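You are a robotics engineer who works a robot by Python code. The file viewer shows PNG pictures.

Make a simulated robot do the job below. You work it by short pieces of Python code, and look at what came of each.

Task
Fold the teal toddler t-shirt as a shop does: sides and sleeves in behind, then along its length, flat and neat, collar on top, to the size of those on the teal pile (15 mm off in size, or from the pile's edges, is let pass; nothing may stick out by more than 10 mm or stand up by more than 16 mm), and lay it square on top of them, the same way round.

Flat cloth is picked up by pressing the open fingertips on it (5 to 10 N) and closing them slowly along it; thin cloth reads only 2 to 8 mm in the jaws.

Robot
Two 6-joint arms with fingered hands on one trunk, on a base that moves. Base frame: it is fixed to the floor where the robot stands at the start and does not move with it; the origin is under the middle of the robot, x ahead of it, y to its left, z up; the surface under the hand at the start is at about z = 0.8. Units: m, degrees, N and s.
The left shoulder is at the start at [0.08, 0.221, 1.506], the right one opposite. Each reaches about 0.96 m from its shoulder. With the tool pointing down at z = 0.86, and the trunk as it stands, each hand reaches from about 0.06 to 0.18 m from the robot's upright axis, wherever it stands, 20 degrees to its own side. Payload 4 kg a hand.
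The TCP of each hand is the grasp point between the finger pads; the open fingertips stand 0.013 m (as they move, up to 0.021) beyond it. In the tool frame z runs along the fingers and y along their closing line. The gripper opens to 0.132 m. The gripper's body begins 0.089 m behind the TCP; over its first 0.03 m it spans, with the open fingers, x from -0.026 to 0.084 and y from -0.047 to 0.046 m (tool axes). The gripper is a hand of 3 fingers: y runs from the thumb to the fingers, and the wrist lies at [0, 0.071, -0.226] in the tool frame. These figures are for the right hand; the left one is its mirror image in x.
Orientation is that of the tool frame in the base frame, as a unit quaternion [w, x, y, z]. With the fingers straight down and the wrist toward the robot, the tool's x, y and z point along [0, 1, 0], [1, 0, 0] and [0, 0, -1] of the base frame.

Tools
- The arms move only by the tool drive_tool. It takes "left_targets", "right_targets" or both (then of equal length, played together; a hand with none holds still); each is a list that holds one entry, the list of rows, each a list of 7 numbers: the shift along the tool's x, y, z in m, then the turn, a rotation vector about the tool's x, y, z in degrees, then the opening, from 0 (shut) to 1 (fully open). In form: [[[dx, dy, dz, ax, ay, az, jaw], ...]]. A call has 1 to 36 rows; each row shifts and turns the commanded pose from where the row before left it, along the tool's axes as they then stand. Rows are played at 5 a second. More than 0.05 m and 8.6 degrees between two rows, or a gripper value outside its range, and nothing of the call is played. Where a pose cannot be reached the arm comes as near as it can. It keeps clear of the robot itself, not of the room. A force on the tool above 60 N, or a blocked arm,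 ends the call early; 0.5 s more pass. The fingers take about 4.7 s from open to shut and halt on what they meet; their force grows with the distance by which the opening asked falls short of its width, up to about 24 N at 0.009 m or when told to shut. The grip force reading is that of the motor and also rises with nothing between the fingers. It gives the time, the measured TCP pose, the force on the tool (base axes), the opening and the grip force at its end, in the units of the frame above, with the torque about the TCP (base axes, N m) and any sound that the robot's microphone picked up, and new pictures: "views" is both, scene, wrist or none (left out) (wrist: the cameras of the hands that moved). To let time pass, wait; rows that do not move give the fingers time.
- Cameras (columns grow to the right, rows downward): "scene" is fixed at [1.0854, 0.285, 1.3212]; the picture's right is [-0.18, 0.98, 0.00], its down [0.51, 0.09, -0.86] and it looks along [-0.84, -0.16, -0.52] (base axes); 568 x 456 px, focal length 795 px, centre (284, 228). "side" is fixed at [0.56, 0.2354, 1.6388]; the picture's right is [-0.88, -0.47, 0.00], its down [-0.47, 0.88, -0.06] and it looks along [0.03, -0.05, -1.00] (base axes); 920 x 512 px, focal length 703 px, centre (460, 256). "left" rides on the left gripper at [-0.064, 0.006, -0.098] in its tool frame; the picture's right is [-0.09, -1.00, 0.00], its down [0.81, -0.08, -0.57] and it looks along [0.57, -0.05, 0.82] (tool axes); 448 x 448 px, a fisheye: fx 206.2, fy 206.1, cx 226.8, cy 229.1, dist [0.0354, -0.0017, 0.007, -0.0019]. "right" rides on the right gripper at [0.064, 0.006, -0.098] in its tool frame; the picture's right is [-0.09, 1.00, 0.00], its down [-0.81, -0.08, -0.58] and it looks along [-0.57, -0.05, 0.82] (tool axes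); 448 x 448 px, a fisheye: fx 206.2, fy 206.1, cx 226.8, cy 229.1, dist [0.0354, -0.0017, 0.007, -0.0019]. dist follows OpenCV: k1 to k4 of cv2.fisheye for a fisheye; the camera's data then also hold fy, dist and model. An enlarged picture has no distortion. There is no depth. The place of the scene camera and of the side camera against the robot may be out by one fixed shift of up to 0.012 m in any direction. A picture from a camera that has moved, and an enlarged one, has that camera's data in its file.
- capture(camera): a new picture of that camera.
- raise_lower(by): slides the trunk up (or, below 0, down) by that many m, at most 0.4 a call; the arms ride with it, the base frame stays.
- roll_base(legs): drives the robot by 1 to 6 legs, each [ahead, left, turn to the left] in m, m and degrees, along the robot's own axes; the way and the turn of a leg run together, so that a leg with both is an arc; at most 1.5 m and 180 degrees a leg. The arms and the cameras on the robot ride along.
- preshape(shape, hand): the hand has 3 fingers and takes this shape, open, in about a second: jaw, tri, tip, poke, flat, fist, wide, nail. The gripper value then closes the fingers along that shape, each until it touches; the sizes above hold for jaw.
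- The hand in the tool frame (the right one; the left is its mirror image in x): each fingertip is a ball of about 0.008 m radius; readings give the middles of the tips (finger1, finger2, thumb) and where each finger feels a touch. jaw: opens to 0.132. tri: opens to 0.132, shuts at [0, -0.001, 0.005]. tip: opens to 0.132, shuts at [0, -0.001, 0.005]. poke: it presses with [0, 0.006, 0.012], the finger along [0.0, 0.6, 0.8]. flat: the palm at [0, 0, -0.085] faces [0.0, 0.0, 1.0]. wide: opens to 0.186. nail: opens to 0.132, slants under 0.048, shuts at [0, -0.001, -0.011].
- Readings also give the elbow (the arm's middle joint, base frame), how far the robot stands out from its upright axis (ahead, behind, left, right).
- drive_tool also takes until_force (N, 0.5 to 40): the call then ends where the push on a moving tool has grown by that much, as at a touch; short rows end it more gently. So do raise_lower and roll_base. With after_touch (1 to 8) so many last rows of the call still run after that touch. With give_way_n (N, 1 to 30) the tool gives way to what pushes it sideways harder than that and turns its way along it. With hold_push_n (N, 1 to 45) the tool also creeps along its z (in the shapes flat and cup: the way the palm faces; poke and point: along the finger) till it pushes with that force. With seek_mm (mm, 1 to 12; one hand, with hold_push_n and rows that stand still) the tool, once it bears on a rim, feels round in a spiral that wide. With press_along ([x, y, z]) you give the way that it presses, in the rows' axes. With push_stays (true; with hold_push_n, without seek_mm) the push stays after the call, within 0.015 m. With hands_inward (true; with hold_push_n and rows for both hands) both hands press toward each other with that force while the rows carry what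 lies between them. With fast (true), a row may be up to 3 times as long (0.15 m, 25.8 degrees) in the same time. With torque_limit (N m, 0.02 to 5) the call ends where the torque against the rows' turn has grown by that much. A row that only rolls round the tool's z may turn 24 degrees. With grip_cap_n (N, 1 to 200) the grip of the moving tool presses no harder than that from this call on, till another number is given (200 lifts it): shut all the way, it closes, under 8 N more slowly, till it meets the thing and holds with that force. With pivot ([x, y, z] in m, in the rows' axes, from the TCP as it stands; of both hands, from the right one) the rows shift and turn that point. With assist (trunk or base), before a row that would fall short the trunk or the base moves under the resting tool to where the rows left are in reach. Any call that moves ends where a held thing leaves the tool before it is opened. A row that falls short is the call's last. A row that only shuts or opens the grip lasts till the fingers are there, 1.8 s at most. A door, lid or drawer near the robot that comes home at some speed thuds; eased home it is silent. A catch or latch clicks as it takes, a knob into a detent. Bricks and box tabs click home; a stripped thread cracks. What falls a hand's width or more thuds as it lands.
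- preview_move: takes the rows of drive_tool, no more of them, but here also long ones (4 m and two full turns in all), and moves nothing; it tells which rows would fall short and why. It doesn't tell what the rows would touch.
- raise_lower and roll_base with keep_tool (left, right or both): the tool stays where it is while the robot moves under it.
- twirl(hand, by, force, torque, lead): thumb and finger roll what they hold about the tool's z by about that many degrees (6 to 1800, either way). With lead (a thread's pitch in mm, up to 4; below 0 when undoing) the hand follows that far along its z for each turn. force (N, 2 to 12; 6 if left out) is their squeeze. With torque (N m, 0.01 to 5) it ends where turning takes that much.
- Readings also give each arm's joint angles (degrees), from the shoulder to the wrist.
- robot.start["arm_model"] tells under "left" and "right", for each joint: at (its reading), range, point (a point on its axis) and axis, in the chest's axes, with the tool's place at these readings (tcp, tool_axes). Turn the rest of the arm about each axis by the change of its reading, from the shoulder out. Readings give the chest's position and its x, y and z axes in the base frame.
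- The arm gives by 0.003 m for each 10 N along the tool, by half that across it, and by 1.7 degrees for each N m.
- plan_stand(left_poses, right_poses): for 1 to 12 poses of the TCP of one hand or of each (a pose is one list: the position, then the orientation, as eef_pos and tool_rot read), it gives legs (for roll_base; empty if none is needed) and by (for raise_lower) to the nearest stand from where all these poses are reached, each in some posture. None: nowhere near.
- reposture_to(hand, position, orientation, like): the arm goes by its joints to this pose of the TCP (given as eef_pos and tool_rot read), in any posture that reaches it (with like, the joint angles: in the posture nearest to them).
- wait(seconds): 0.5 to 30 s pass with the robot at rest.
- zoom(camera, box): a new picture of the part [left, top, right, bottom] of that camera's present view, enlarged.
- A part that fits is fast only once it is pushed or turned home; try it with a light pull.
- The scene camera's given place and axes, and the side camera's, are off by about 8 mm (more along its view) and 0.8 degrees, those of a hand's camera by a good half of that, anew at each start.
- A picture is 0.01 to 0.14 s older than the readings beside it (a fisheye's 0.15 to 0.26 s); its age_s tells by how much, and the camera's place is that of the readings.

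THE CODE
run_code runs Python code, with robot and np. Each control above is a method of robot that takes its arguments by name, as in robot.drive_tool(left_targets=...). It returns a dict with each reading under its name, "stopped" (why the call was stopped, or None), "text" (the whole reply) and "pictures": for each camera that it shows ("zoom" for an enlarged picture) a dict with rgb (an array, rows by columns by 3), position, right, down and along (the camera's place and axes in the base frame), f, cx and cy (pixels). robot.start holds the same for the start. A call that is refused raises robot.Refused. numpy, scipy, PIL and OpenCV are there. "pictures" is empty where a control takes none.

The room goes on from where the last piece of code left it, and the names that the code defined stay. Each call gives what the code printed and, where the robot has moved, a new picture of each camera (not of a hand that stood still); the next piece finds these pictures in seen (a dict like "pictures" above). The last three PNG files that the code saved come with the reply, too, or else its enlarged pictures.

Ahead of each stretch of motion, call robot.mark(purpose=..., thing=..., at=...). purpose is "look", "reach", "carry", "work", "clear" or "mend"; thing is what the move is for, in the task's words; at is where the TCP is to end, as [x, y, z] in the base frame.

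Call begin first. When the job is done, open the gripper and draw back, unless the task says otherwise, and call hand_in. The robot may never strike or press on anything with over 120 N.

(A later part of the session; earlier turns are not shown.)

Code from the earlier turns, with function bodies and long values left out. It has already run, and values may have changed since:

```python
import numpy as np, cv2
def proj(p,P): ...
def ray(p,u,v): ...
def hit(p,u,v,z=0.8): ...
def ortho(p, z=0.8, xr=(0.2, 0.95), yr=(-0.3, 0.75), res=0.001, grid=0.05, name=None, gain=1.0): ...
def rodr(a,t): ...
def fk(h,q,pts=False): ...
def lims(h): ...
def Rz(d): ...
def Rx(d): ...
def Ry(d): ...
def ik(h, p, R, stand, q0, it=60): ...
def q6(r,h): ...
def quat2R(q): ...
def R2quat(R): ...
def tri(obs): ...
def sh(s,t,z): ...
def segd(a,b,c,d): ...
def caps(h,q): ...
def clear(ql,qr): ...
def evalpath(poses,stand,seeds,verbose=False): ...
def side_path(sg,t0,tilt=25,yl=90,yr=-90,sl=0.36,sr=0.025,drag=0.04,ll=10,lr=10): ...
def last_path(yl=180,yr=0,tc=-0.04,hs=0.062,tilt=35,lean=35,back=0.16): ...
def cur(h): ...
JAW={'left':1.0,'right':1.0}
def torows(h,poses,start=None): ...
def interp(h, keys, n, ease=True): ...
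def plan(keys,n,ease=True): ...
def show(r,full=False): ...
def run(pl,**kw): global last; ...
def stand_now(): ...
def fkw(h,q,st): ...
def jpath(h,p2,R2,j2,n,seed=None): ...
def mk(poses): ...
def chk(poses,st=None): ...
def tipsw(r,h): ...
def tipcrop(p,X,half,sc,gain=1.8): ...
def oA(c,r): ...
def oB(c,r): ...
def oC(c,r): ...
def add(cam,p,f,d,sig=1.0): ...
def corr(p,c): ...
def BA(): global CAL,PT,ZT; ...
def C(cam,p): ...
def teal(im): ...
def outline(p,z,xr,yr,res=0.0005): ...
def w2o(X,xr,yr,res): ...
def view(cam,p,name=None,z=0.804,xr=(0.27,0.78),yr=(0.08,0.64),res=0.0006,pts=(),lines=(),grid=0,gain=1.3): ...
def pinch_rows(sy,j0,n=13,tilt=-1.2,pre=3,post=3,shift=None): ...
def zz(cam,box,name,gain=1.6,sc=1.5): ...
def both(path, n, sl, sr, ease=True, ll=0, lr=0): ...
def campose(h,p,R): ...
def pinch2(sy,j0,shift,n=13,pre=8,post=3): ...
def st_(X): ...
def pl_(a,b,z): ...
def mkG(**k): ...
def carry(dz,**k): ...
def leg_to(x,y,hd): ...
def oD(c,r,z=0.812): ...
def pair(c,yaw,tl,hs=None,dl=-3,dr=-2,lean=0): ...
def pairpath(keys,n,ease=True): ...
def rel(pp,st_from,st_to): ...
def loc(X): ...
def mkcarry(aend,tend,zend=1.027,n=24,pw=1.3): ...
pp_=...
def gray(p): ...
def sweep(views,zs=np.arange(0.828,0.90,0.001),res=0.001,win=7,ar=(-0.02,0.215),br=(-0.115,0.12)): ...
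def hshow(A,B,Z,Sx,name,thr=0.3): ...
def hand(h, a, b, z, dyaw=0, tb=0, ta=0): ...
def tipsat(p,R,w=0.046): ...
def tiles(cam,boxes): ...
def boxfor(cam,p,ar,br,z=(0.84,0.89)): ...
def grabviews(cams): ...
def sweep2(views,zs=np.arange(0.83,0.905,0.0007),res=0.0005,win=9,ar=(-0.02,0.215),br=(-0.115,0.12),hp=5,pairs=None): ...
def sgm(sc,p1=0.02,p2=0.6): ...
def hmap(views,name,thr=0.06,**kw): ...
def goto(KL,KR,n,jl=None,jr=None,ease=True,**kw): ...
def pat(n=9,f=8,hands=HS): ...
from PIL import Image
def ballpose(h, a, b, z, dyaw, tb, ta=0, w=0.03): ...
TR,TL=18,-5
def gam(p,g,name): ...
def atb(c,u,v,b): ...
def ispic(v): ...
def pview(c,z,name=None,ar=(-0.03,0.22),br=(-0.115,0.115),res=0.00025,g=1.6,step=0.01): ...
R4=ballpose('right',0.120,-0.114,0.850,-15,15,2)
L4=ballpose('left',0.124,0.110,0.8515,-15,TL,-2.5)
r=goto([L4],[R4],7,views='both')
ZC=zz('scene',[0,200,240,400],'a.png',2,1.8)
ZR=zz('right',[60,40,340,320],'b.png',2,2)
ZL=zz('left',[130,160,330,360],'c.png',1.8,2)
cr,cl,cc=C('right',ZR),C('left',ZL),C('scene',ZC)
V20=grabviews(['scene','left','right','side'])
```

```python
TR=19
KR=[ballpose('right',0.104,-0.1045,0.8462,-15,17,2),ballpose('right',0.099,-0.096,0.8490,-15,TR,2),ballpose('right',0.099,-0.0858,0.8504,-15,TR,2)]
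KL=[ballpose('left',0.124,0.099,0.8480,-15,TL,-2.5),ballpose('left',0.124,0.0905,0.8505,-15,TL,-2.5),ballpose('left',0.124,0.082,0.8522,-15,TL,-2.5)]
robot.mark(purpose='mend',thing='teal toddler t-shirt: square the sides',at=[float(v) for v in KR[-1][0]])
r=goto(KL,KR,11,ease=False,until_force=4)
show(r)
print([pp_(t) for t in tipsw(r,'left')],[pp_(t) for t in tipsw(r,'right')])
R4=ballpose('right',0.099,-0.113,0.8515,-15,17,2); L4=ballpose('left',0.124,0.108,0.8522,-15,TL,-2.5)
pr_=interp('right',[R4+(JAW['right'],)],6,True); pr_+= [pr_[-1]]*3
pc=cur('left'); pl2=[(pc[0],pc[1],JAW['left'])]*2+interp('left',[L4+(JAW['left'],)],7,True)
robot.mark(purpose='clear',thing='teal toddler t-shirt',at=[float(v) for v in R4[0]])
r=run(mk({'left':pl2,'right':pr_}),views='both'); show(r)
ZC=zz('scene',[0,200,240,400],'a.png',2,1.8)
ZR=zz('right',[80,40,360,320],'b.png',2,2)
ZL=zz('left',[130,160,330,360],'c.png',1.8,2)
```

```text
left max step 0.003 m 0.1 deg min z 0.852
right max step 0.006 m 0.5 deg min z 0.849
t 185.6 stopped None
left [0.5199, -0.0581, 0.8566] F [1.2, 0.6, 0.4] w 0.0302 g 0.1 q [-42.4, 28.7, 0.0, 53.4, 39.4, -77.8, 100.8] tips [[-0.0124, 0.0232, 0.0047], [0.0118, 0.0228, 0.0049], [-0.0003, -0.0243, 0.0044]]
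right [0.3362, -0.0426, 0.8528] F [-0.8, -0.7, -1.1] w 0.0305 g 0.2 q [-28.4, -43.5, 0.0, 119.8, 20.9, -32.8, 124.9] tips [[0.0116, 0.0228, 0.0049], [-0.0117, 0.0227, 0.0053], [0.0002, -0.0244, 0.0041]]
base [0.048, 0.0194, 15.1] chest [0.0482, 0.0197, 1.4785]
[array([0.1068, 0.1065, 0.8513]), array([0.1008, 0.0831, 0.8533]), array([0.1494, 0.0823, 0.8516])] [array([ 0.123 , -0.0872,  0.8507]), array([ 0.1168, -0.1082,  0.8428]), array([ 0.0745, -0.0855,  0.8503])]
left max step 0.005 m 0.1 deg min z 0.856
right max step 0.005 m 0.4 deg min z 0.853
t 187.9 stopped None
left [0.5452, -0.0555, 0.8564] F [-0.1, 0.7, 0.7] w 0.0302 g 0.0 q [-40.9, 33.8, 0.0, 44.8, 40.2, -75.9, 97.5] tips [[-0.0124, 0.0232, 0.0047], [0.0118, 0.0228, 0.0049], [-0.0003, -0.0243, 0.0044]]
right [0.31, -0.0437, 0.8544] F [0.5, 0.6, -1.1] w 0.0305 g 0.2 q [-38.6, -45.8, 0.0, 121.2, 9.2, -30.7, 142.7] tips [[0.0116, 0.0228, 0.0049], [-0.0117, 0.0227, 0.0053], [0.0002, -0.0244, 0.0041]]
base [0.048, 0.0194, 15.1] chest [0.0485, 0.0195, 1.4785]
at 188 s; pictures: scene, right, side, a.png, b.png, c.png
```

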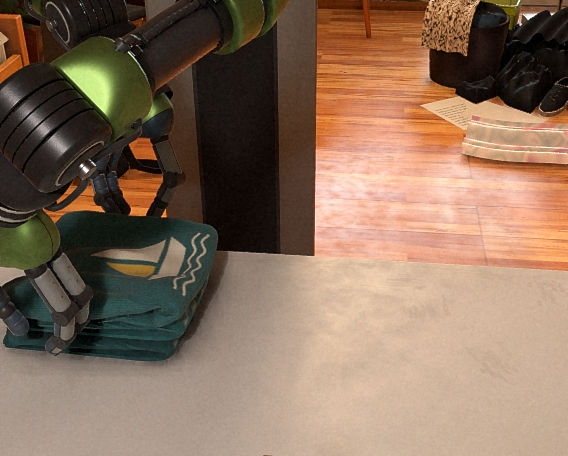

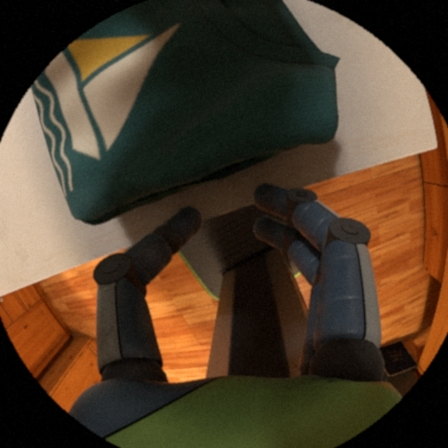

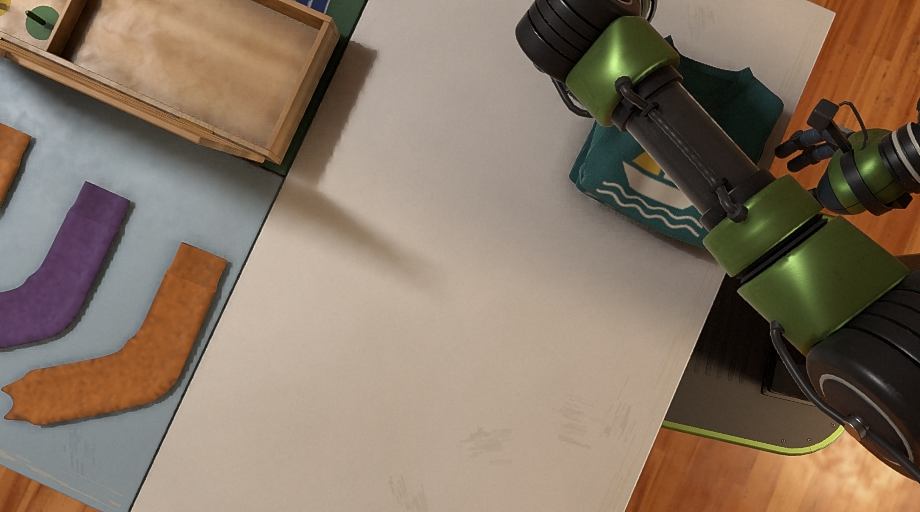

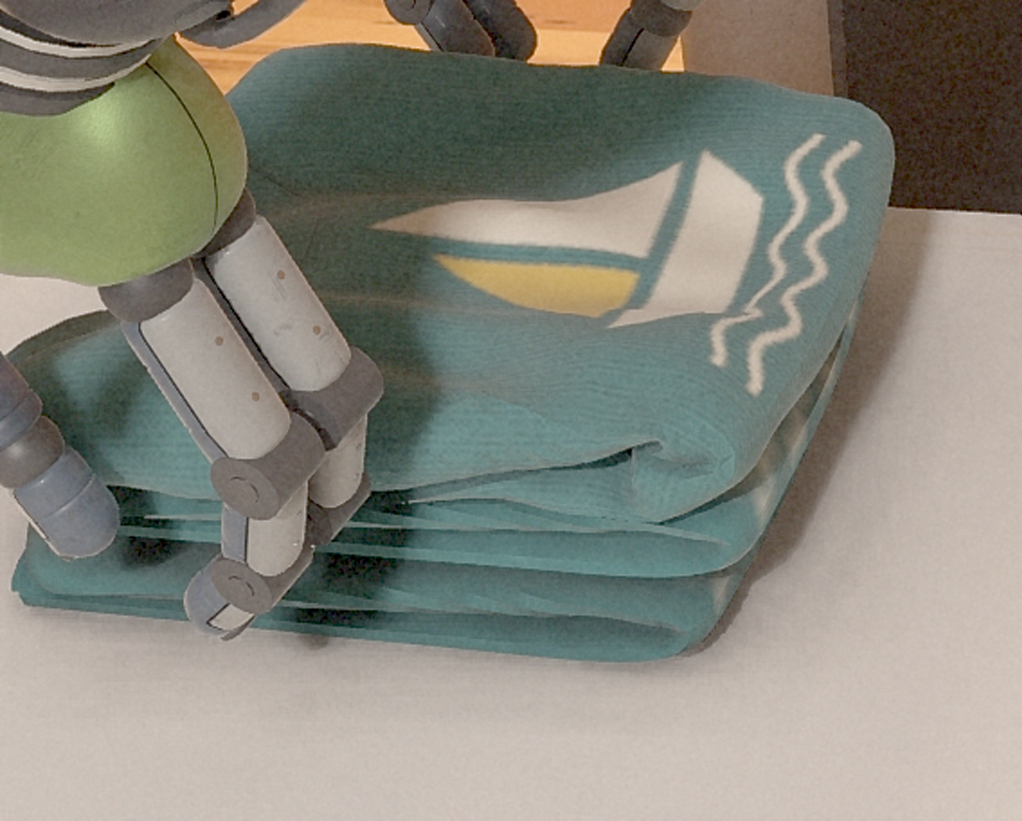

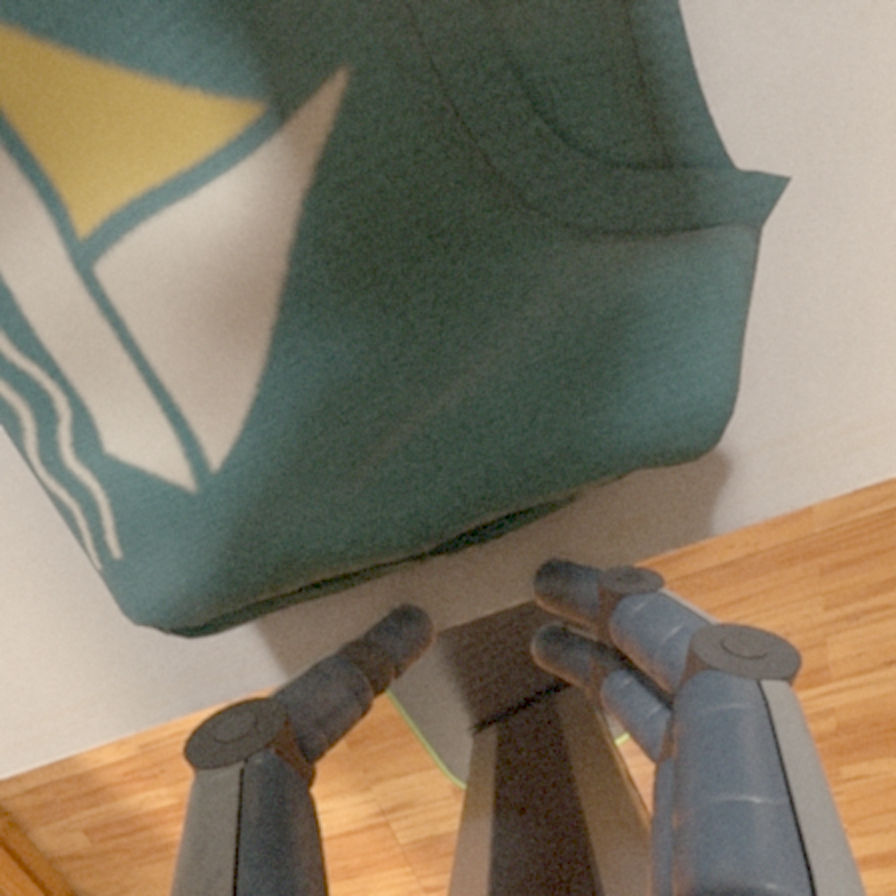

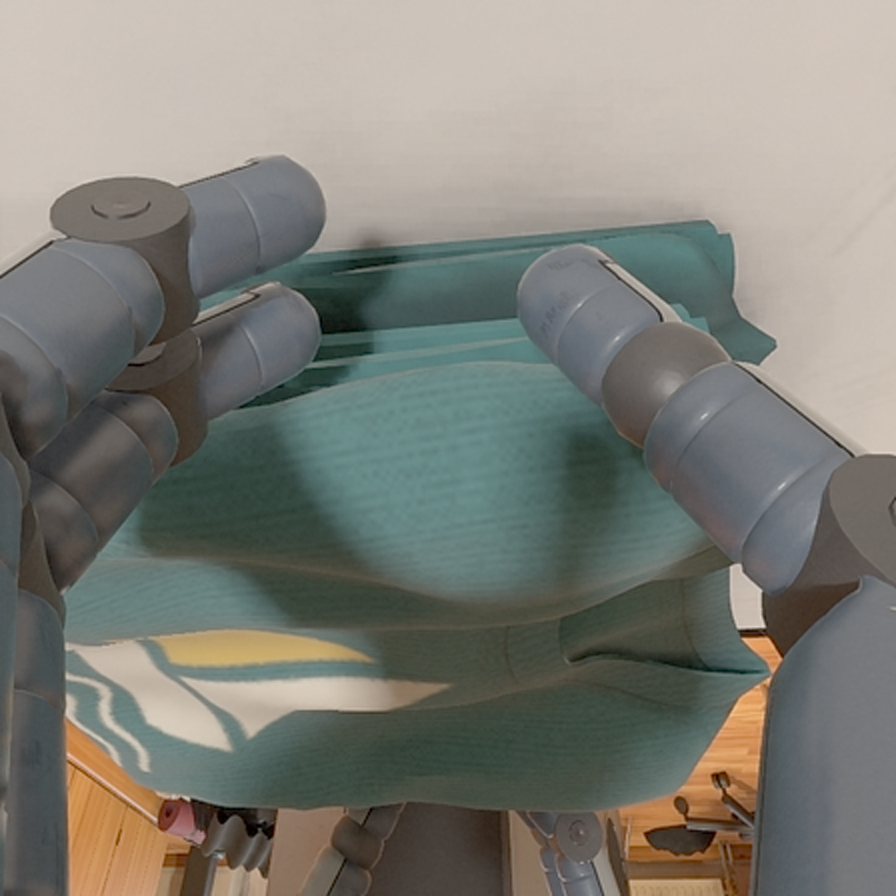

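```python
cr=C('right',ZR)
for uv in [(578,497),(520,526),(440,554),(340,587),(260,614),(195,637)]: print('hem',pp_(hit(cr,uv[0]/2,uv[1]/2,0.849)))
for uv in [(715,448),(660,466),(580,490),(500,512),(400,556),(300,587)]: print('top',pp_(hit(cr,uv[0]/2,uv[1]/2,0.862)))
ok=False
for RE in [(0.03,-0.12,0.985,0,4,3),(0.04,-0.115,0.975,0,3,3),(0.03,-0.11,0.965,0,4,3),(0.03,-0.11,0.955,0,4,3)]:
    po={'left':interp('left',[hand('left',0.075,0.125,0.925,-9,-3,-1)+(0.6,),hand('left',-0.13,0.10,0.99,0)+(1.0,)],18,True),
        'right':interp('right',[hand('right',0.080,-0.122,0.915,-9,10,2)+(0.6,),hand('right',*RE)+(1.0,)],18,True)}
    pl=mk(po); t=robot.preview_move(**pl)['text']; print(RE,t[:200])
    if 'every row' in t: ok=True; break
assert ok
robot.mark(purpose='clear',thing='teal toddler t-shirt',at=[float(v) for v in hand('right',*RE)[0]])
r=run(pl,views='both'); show(r)
V21=grabviews(['scene','left','right','side'])
A,B,Z,S=hmap(V21,'c.png')
ZC=zz('scene',[0,180,260,400],'a.png',2,1.8)
ZS=robot.zoom(camera='side',box=[540,0,820,280])['pictures']['zoom']
pview(C('side',ZS),0.854,'b.png')
```

```text
hem [ 0.1357 -0.0925  0.849 ]
hem [ 0.1176 -0.0943  0.849 ]
hem [ 0.0921 -0.0936  0.849 ]
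hem [ 0.0578 -0.0921  0.849 ]
hem [ 0.028  -0.0909  0.849 ]
hem [ 0.0017 -0.0903  0.849 ]
top [ 0.1671 -0.0931  0.862 ]
top [ 0.1542 -0.0924  0.862 ]
top [ 0.1344 -0.0909  0.862 ]
top [ 0.1136 -0.0888  0.862 ]
top [ 0.0839 -0.09    0.862 ]
top [ 0.0528 -0.088   0.862 ]
left max step 0.029 m 1.3 deg min z 0.861
right max step 0.011 m 1.5 deg min z 0.858
(0.03, -0.12, 0.985, 0, 4, 3) every row is in reach
left fingertips at the last pose, as now bent (base frame): [[0.522, 0.222, 0.985], [0.498, 0.22, 0.985], [0.514, 0.174, 0.986]]
right fingertips at the last pose, as now bent (b
t 192.4 stopped None
left [0.5115, 0.1981, 0.9901] F [-0.1, 0.3, 0.7] w 0.1308 g 0.1 q [-13.1, 11.1, 0.0, 101.8, 42.1, -105.9, 107.1] tips [[-0.0119, 0.0736, 0.0051], [0.0124, 0.0742, 0.0043], [0.0002, -0.0749, 0.0038]]
right [0.3049, 0.0232, 0.9851] F [-0.7, -0.7, -0.5] w 0.1319 g 0.0 q [-35.2, -31.2, 0.0, 140.2, 22.8, -78.9, 136.4] tips [[0.0121, 0.0739, 0.0057], [-0.012, 0.074, 0.0045], [-0.0001, -0.0748, 0.0036]]
base [0.048, 0.0194, 15.1] chest [0.0482, 0.0209, 1.4785]
at 192 s; pictures: scene, right, left, side, c.png, a.png, b.png
```

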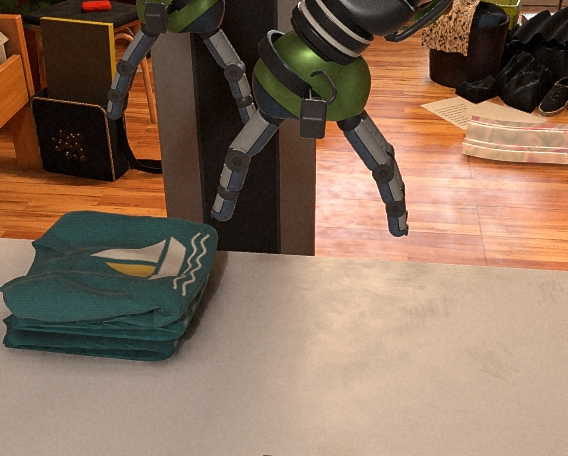

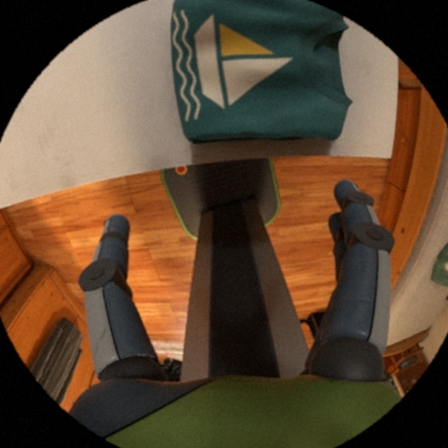

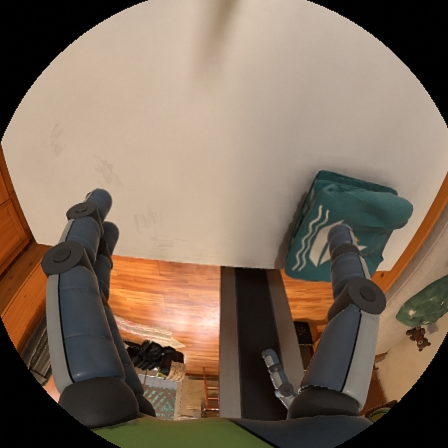

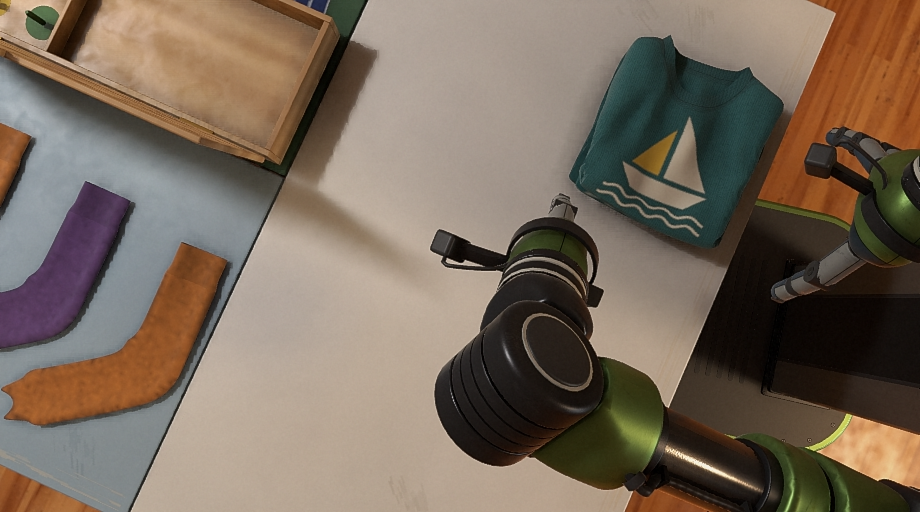

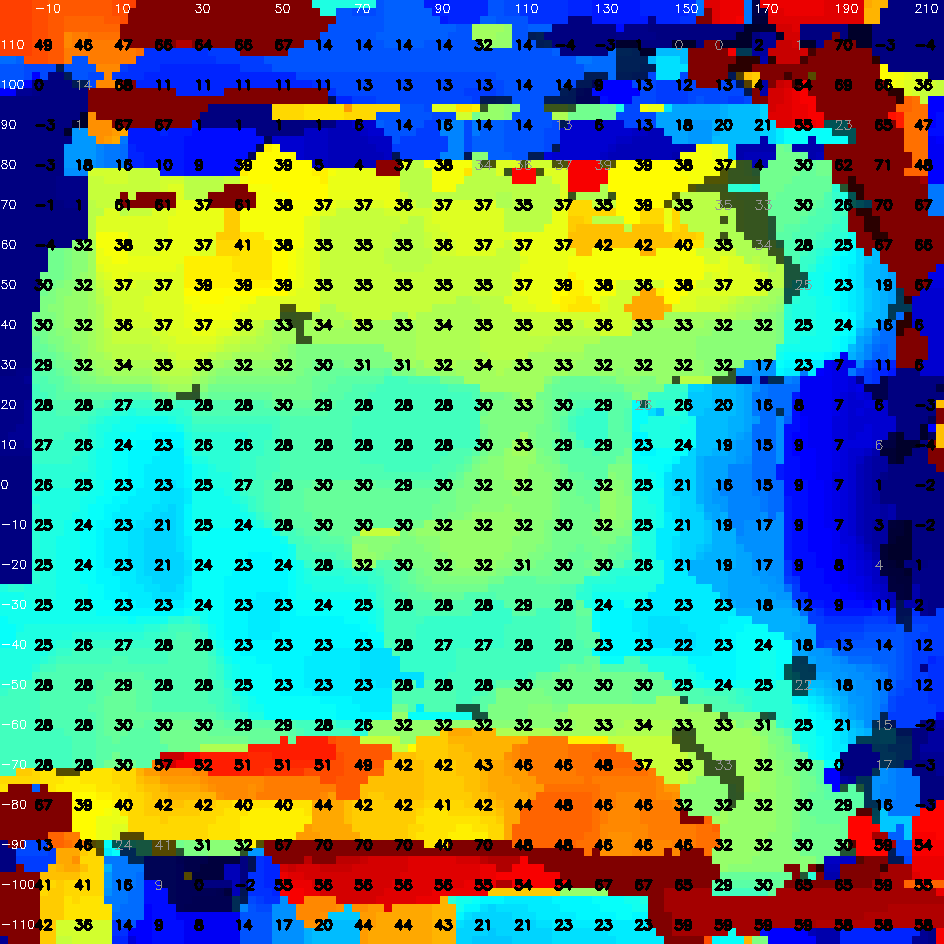

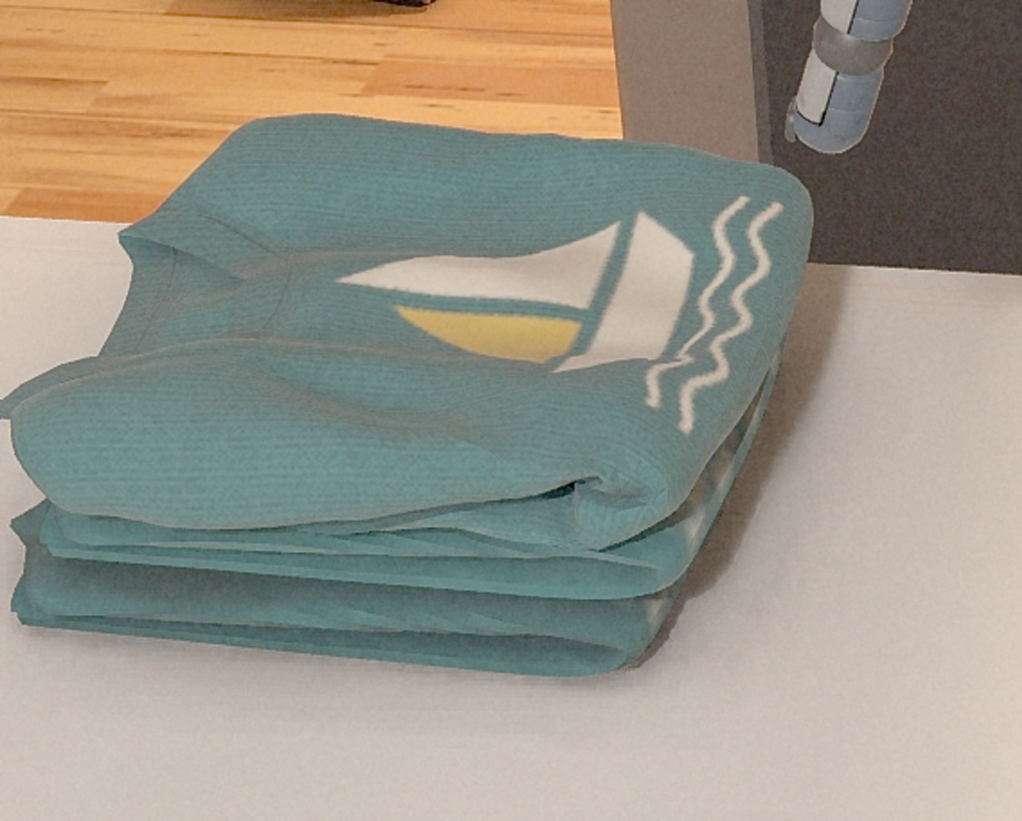

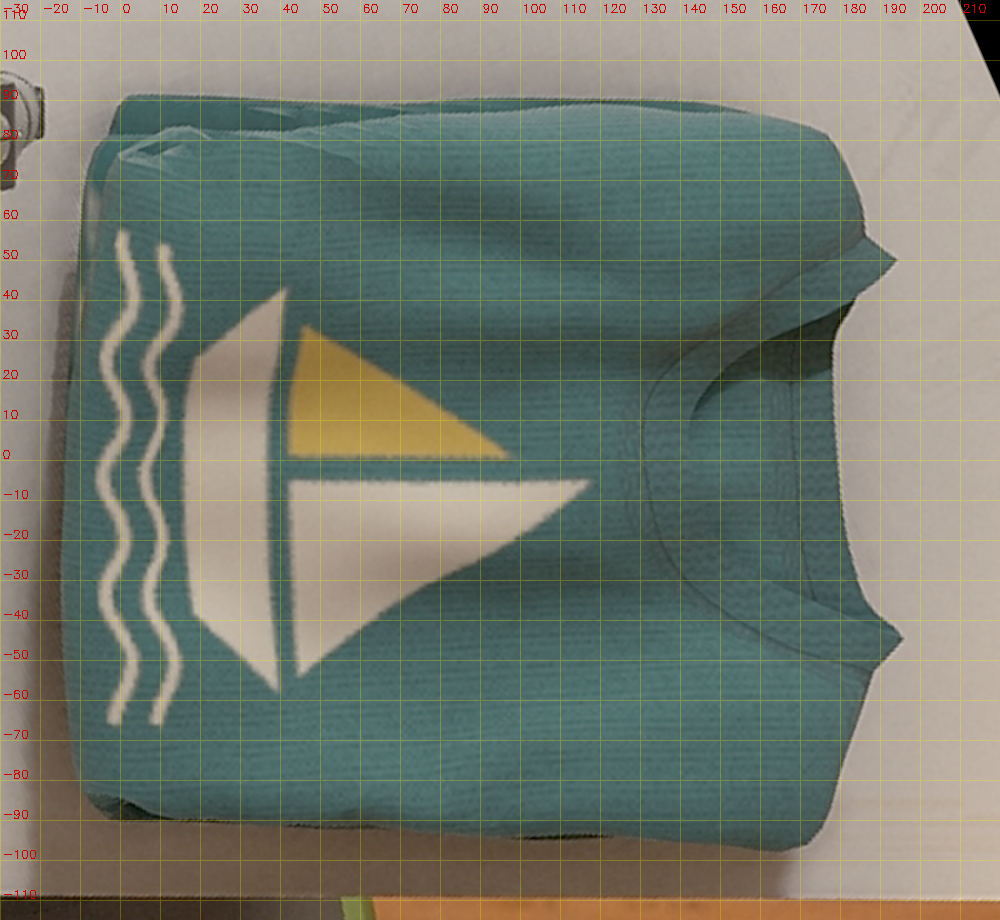

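```python
robot.wait(seconds=2)
ZC2=zz('scene',[0,180,260,400],'a.png',2,1.8)
ZS2=robot.zoom(camera='side',box=[540,0,820,280])['pictures']['zoom']
def mask(p): 
    x=cv2.GaussianBlur(p['rgb'],(0,0),1).astype(int); return (x[...,1]>x[...,0]*1.12)
print('outline change px',(mask(ZS)^mask(ZS2)).sum(),'of',mask(ZS2).sum())
cc=C('scene',ZC2); m=mask(ZC2)
for u in range(140,440,25):
    v=np.argmax(np.convolve(m[:,u],np.ones(8),'valid')>=8)
    print([np.round(atb(cc,u+.5,v,b)*1000-[0,0,834],1).tolist() for b in (-0.080,-0.085)])
ZL=zz('left',[275,160,420,305],'b.png',1.8,2)
Image.fromarray(np.hstack([cv2.resize(robot.start['pictures']['side']['rgb'],None,fx=.9,fy=.9),cv2.resize(robot.capture(camera='side')['pictures']['side']['rgb'],None,fx=.9,fy=.9)])).save('c.png')
```

```text
outline change px 1217 of 87415
[[164.3, -80.0, 36.0], [166.6, -85.0, 33.0]]
[[149.5, -80.0, 39.4], [151.7, -85.0, 36.4]]
[[135.1, -80.0, 40.1], [137.2, -85.0, 37.1]]
[[121.0, -80.0, 39.0], [122.9, -85.0, 36.0]]
[[106.9, -80.0, 37.9], [108.8, -85.0, 34.9]]
[[92.9, -80.0, 36.7], [94.7, -85.0, 33.7]]
[[78.8, -80.0, 36.2], [80.5, -85.0, 33.3]]
[[64.7, -80.0, 36.3], [66.3, -85.0, 33.3]]
[[50.7, -80.0, 36.6], [52.2, -85.0, 33.6]]
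[[36.7, -80.0, 36.1], [38.1, -85.0, 33.1]]
[[22.9, -80.0, 33.6], [24.2, -85.0, 30.6]]
[[9.1, -80.0, 31.2], [10.4, -85.0, 28.2]]
at 194 s; pictures: scene, side, a.png, b.png, c.png
```

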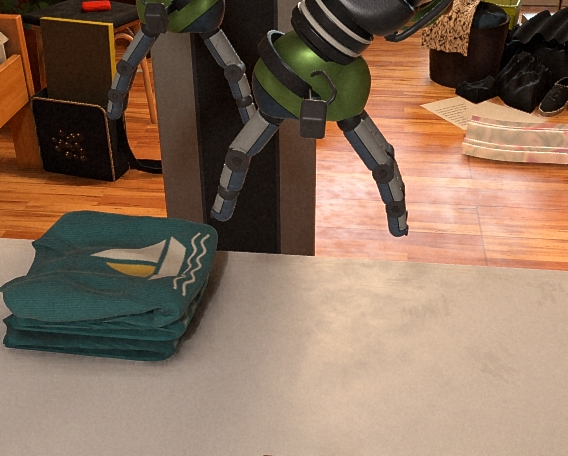

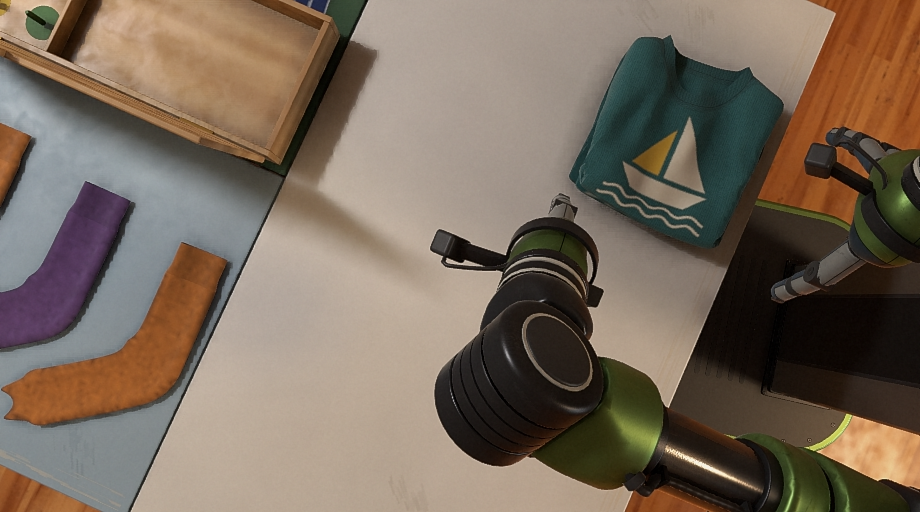

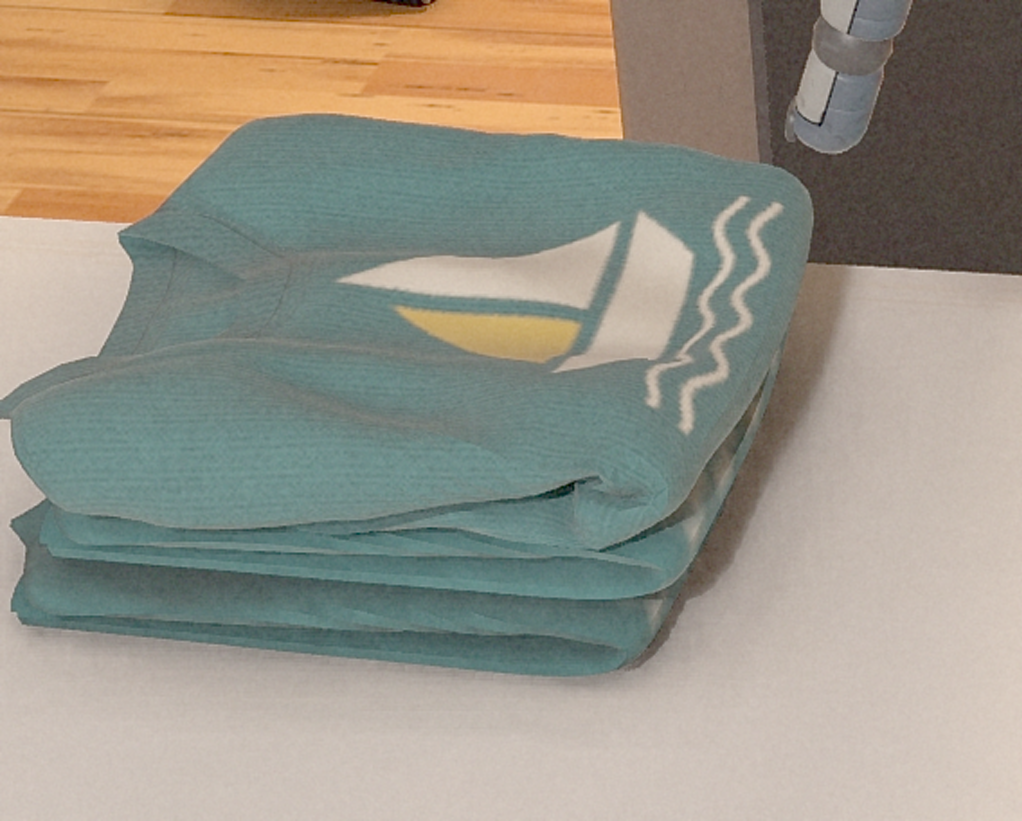

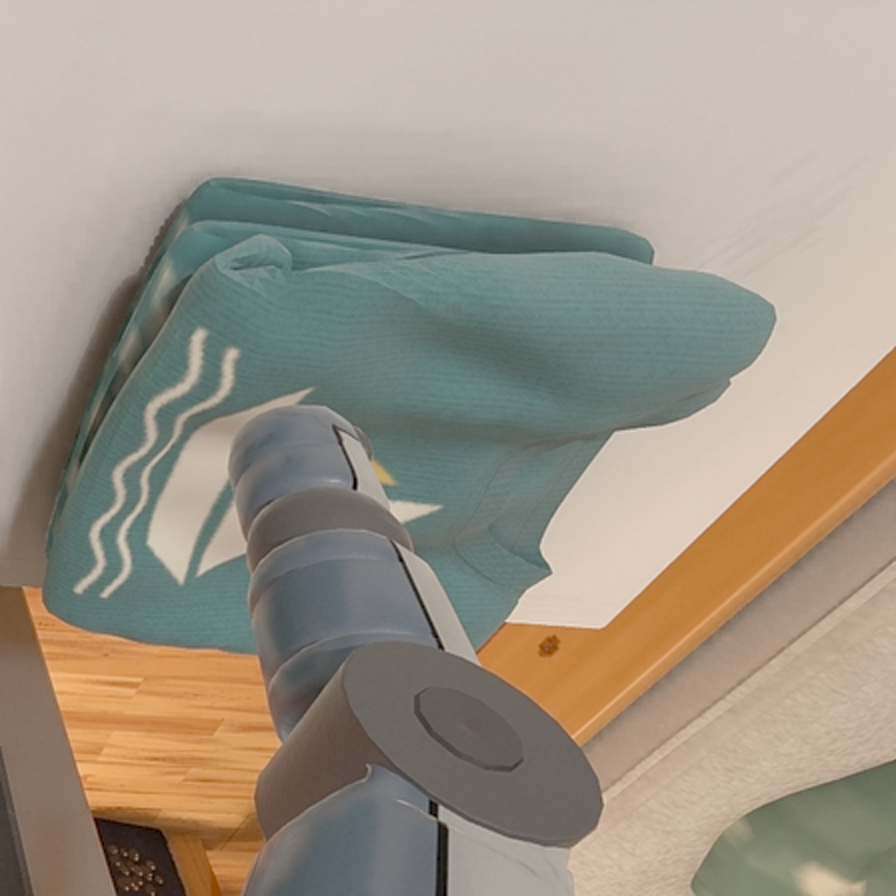

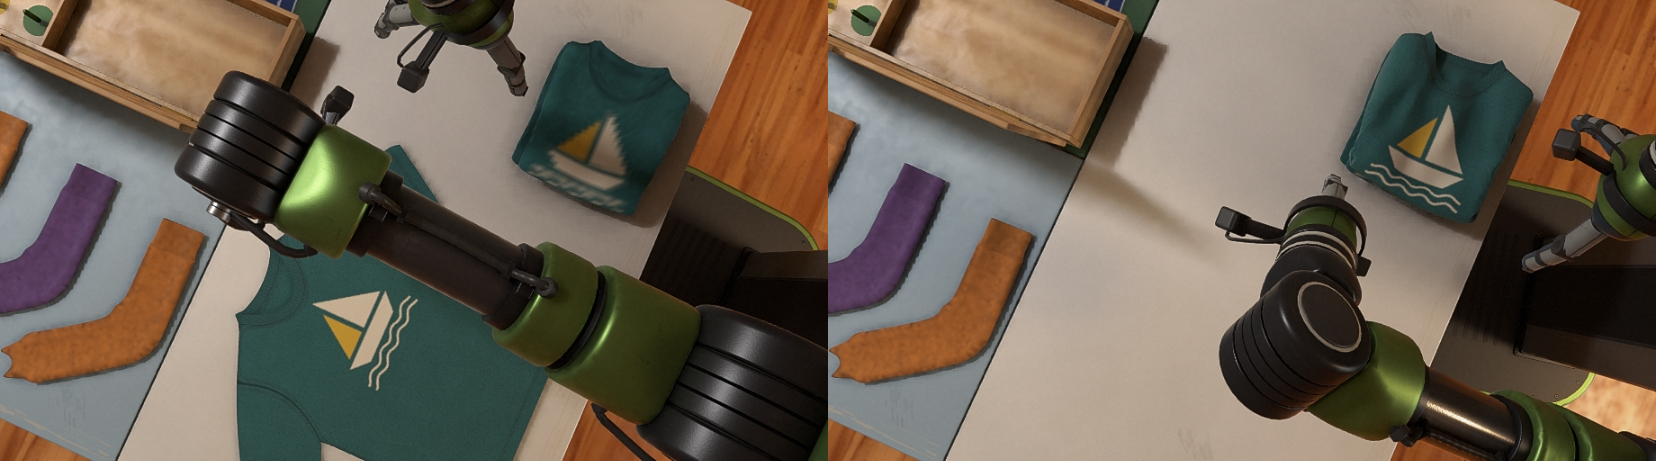

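Request:
hand_in()

```text
Handed in.
```

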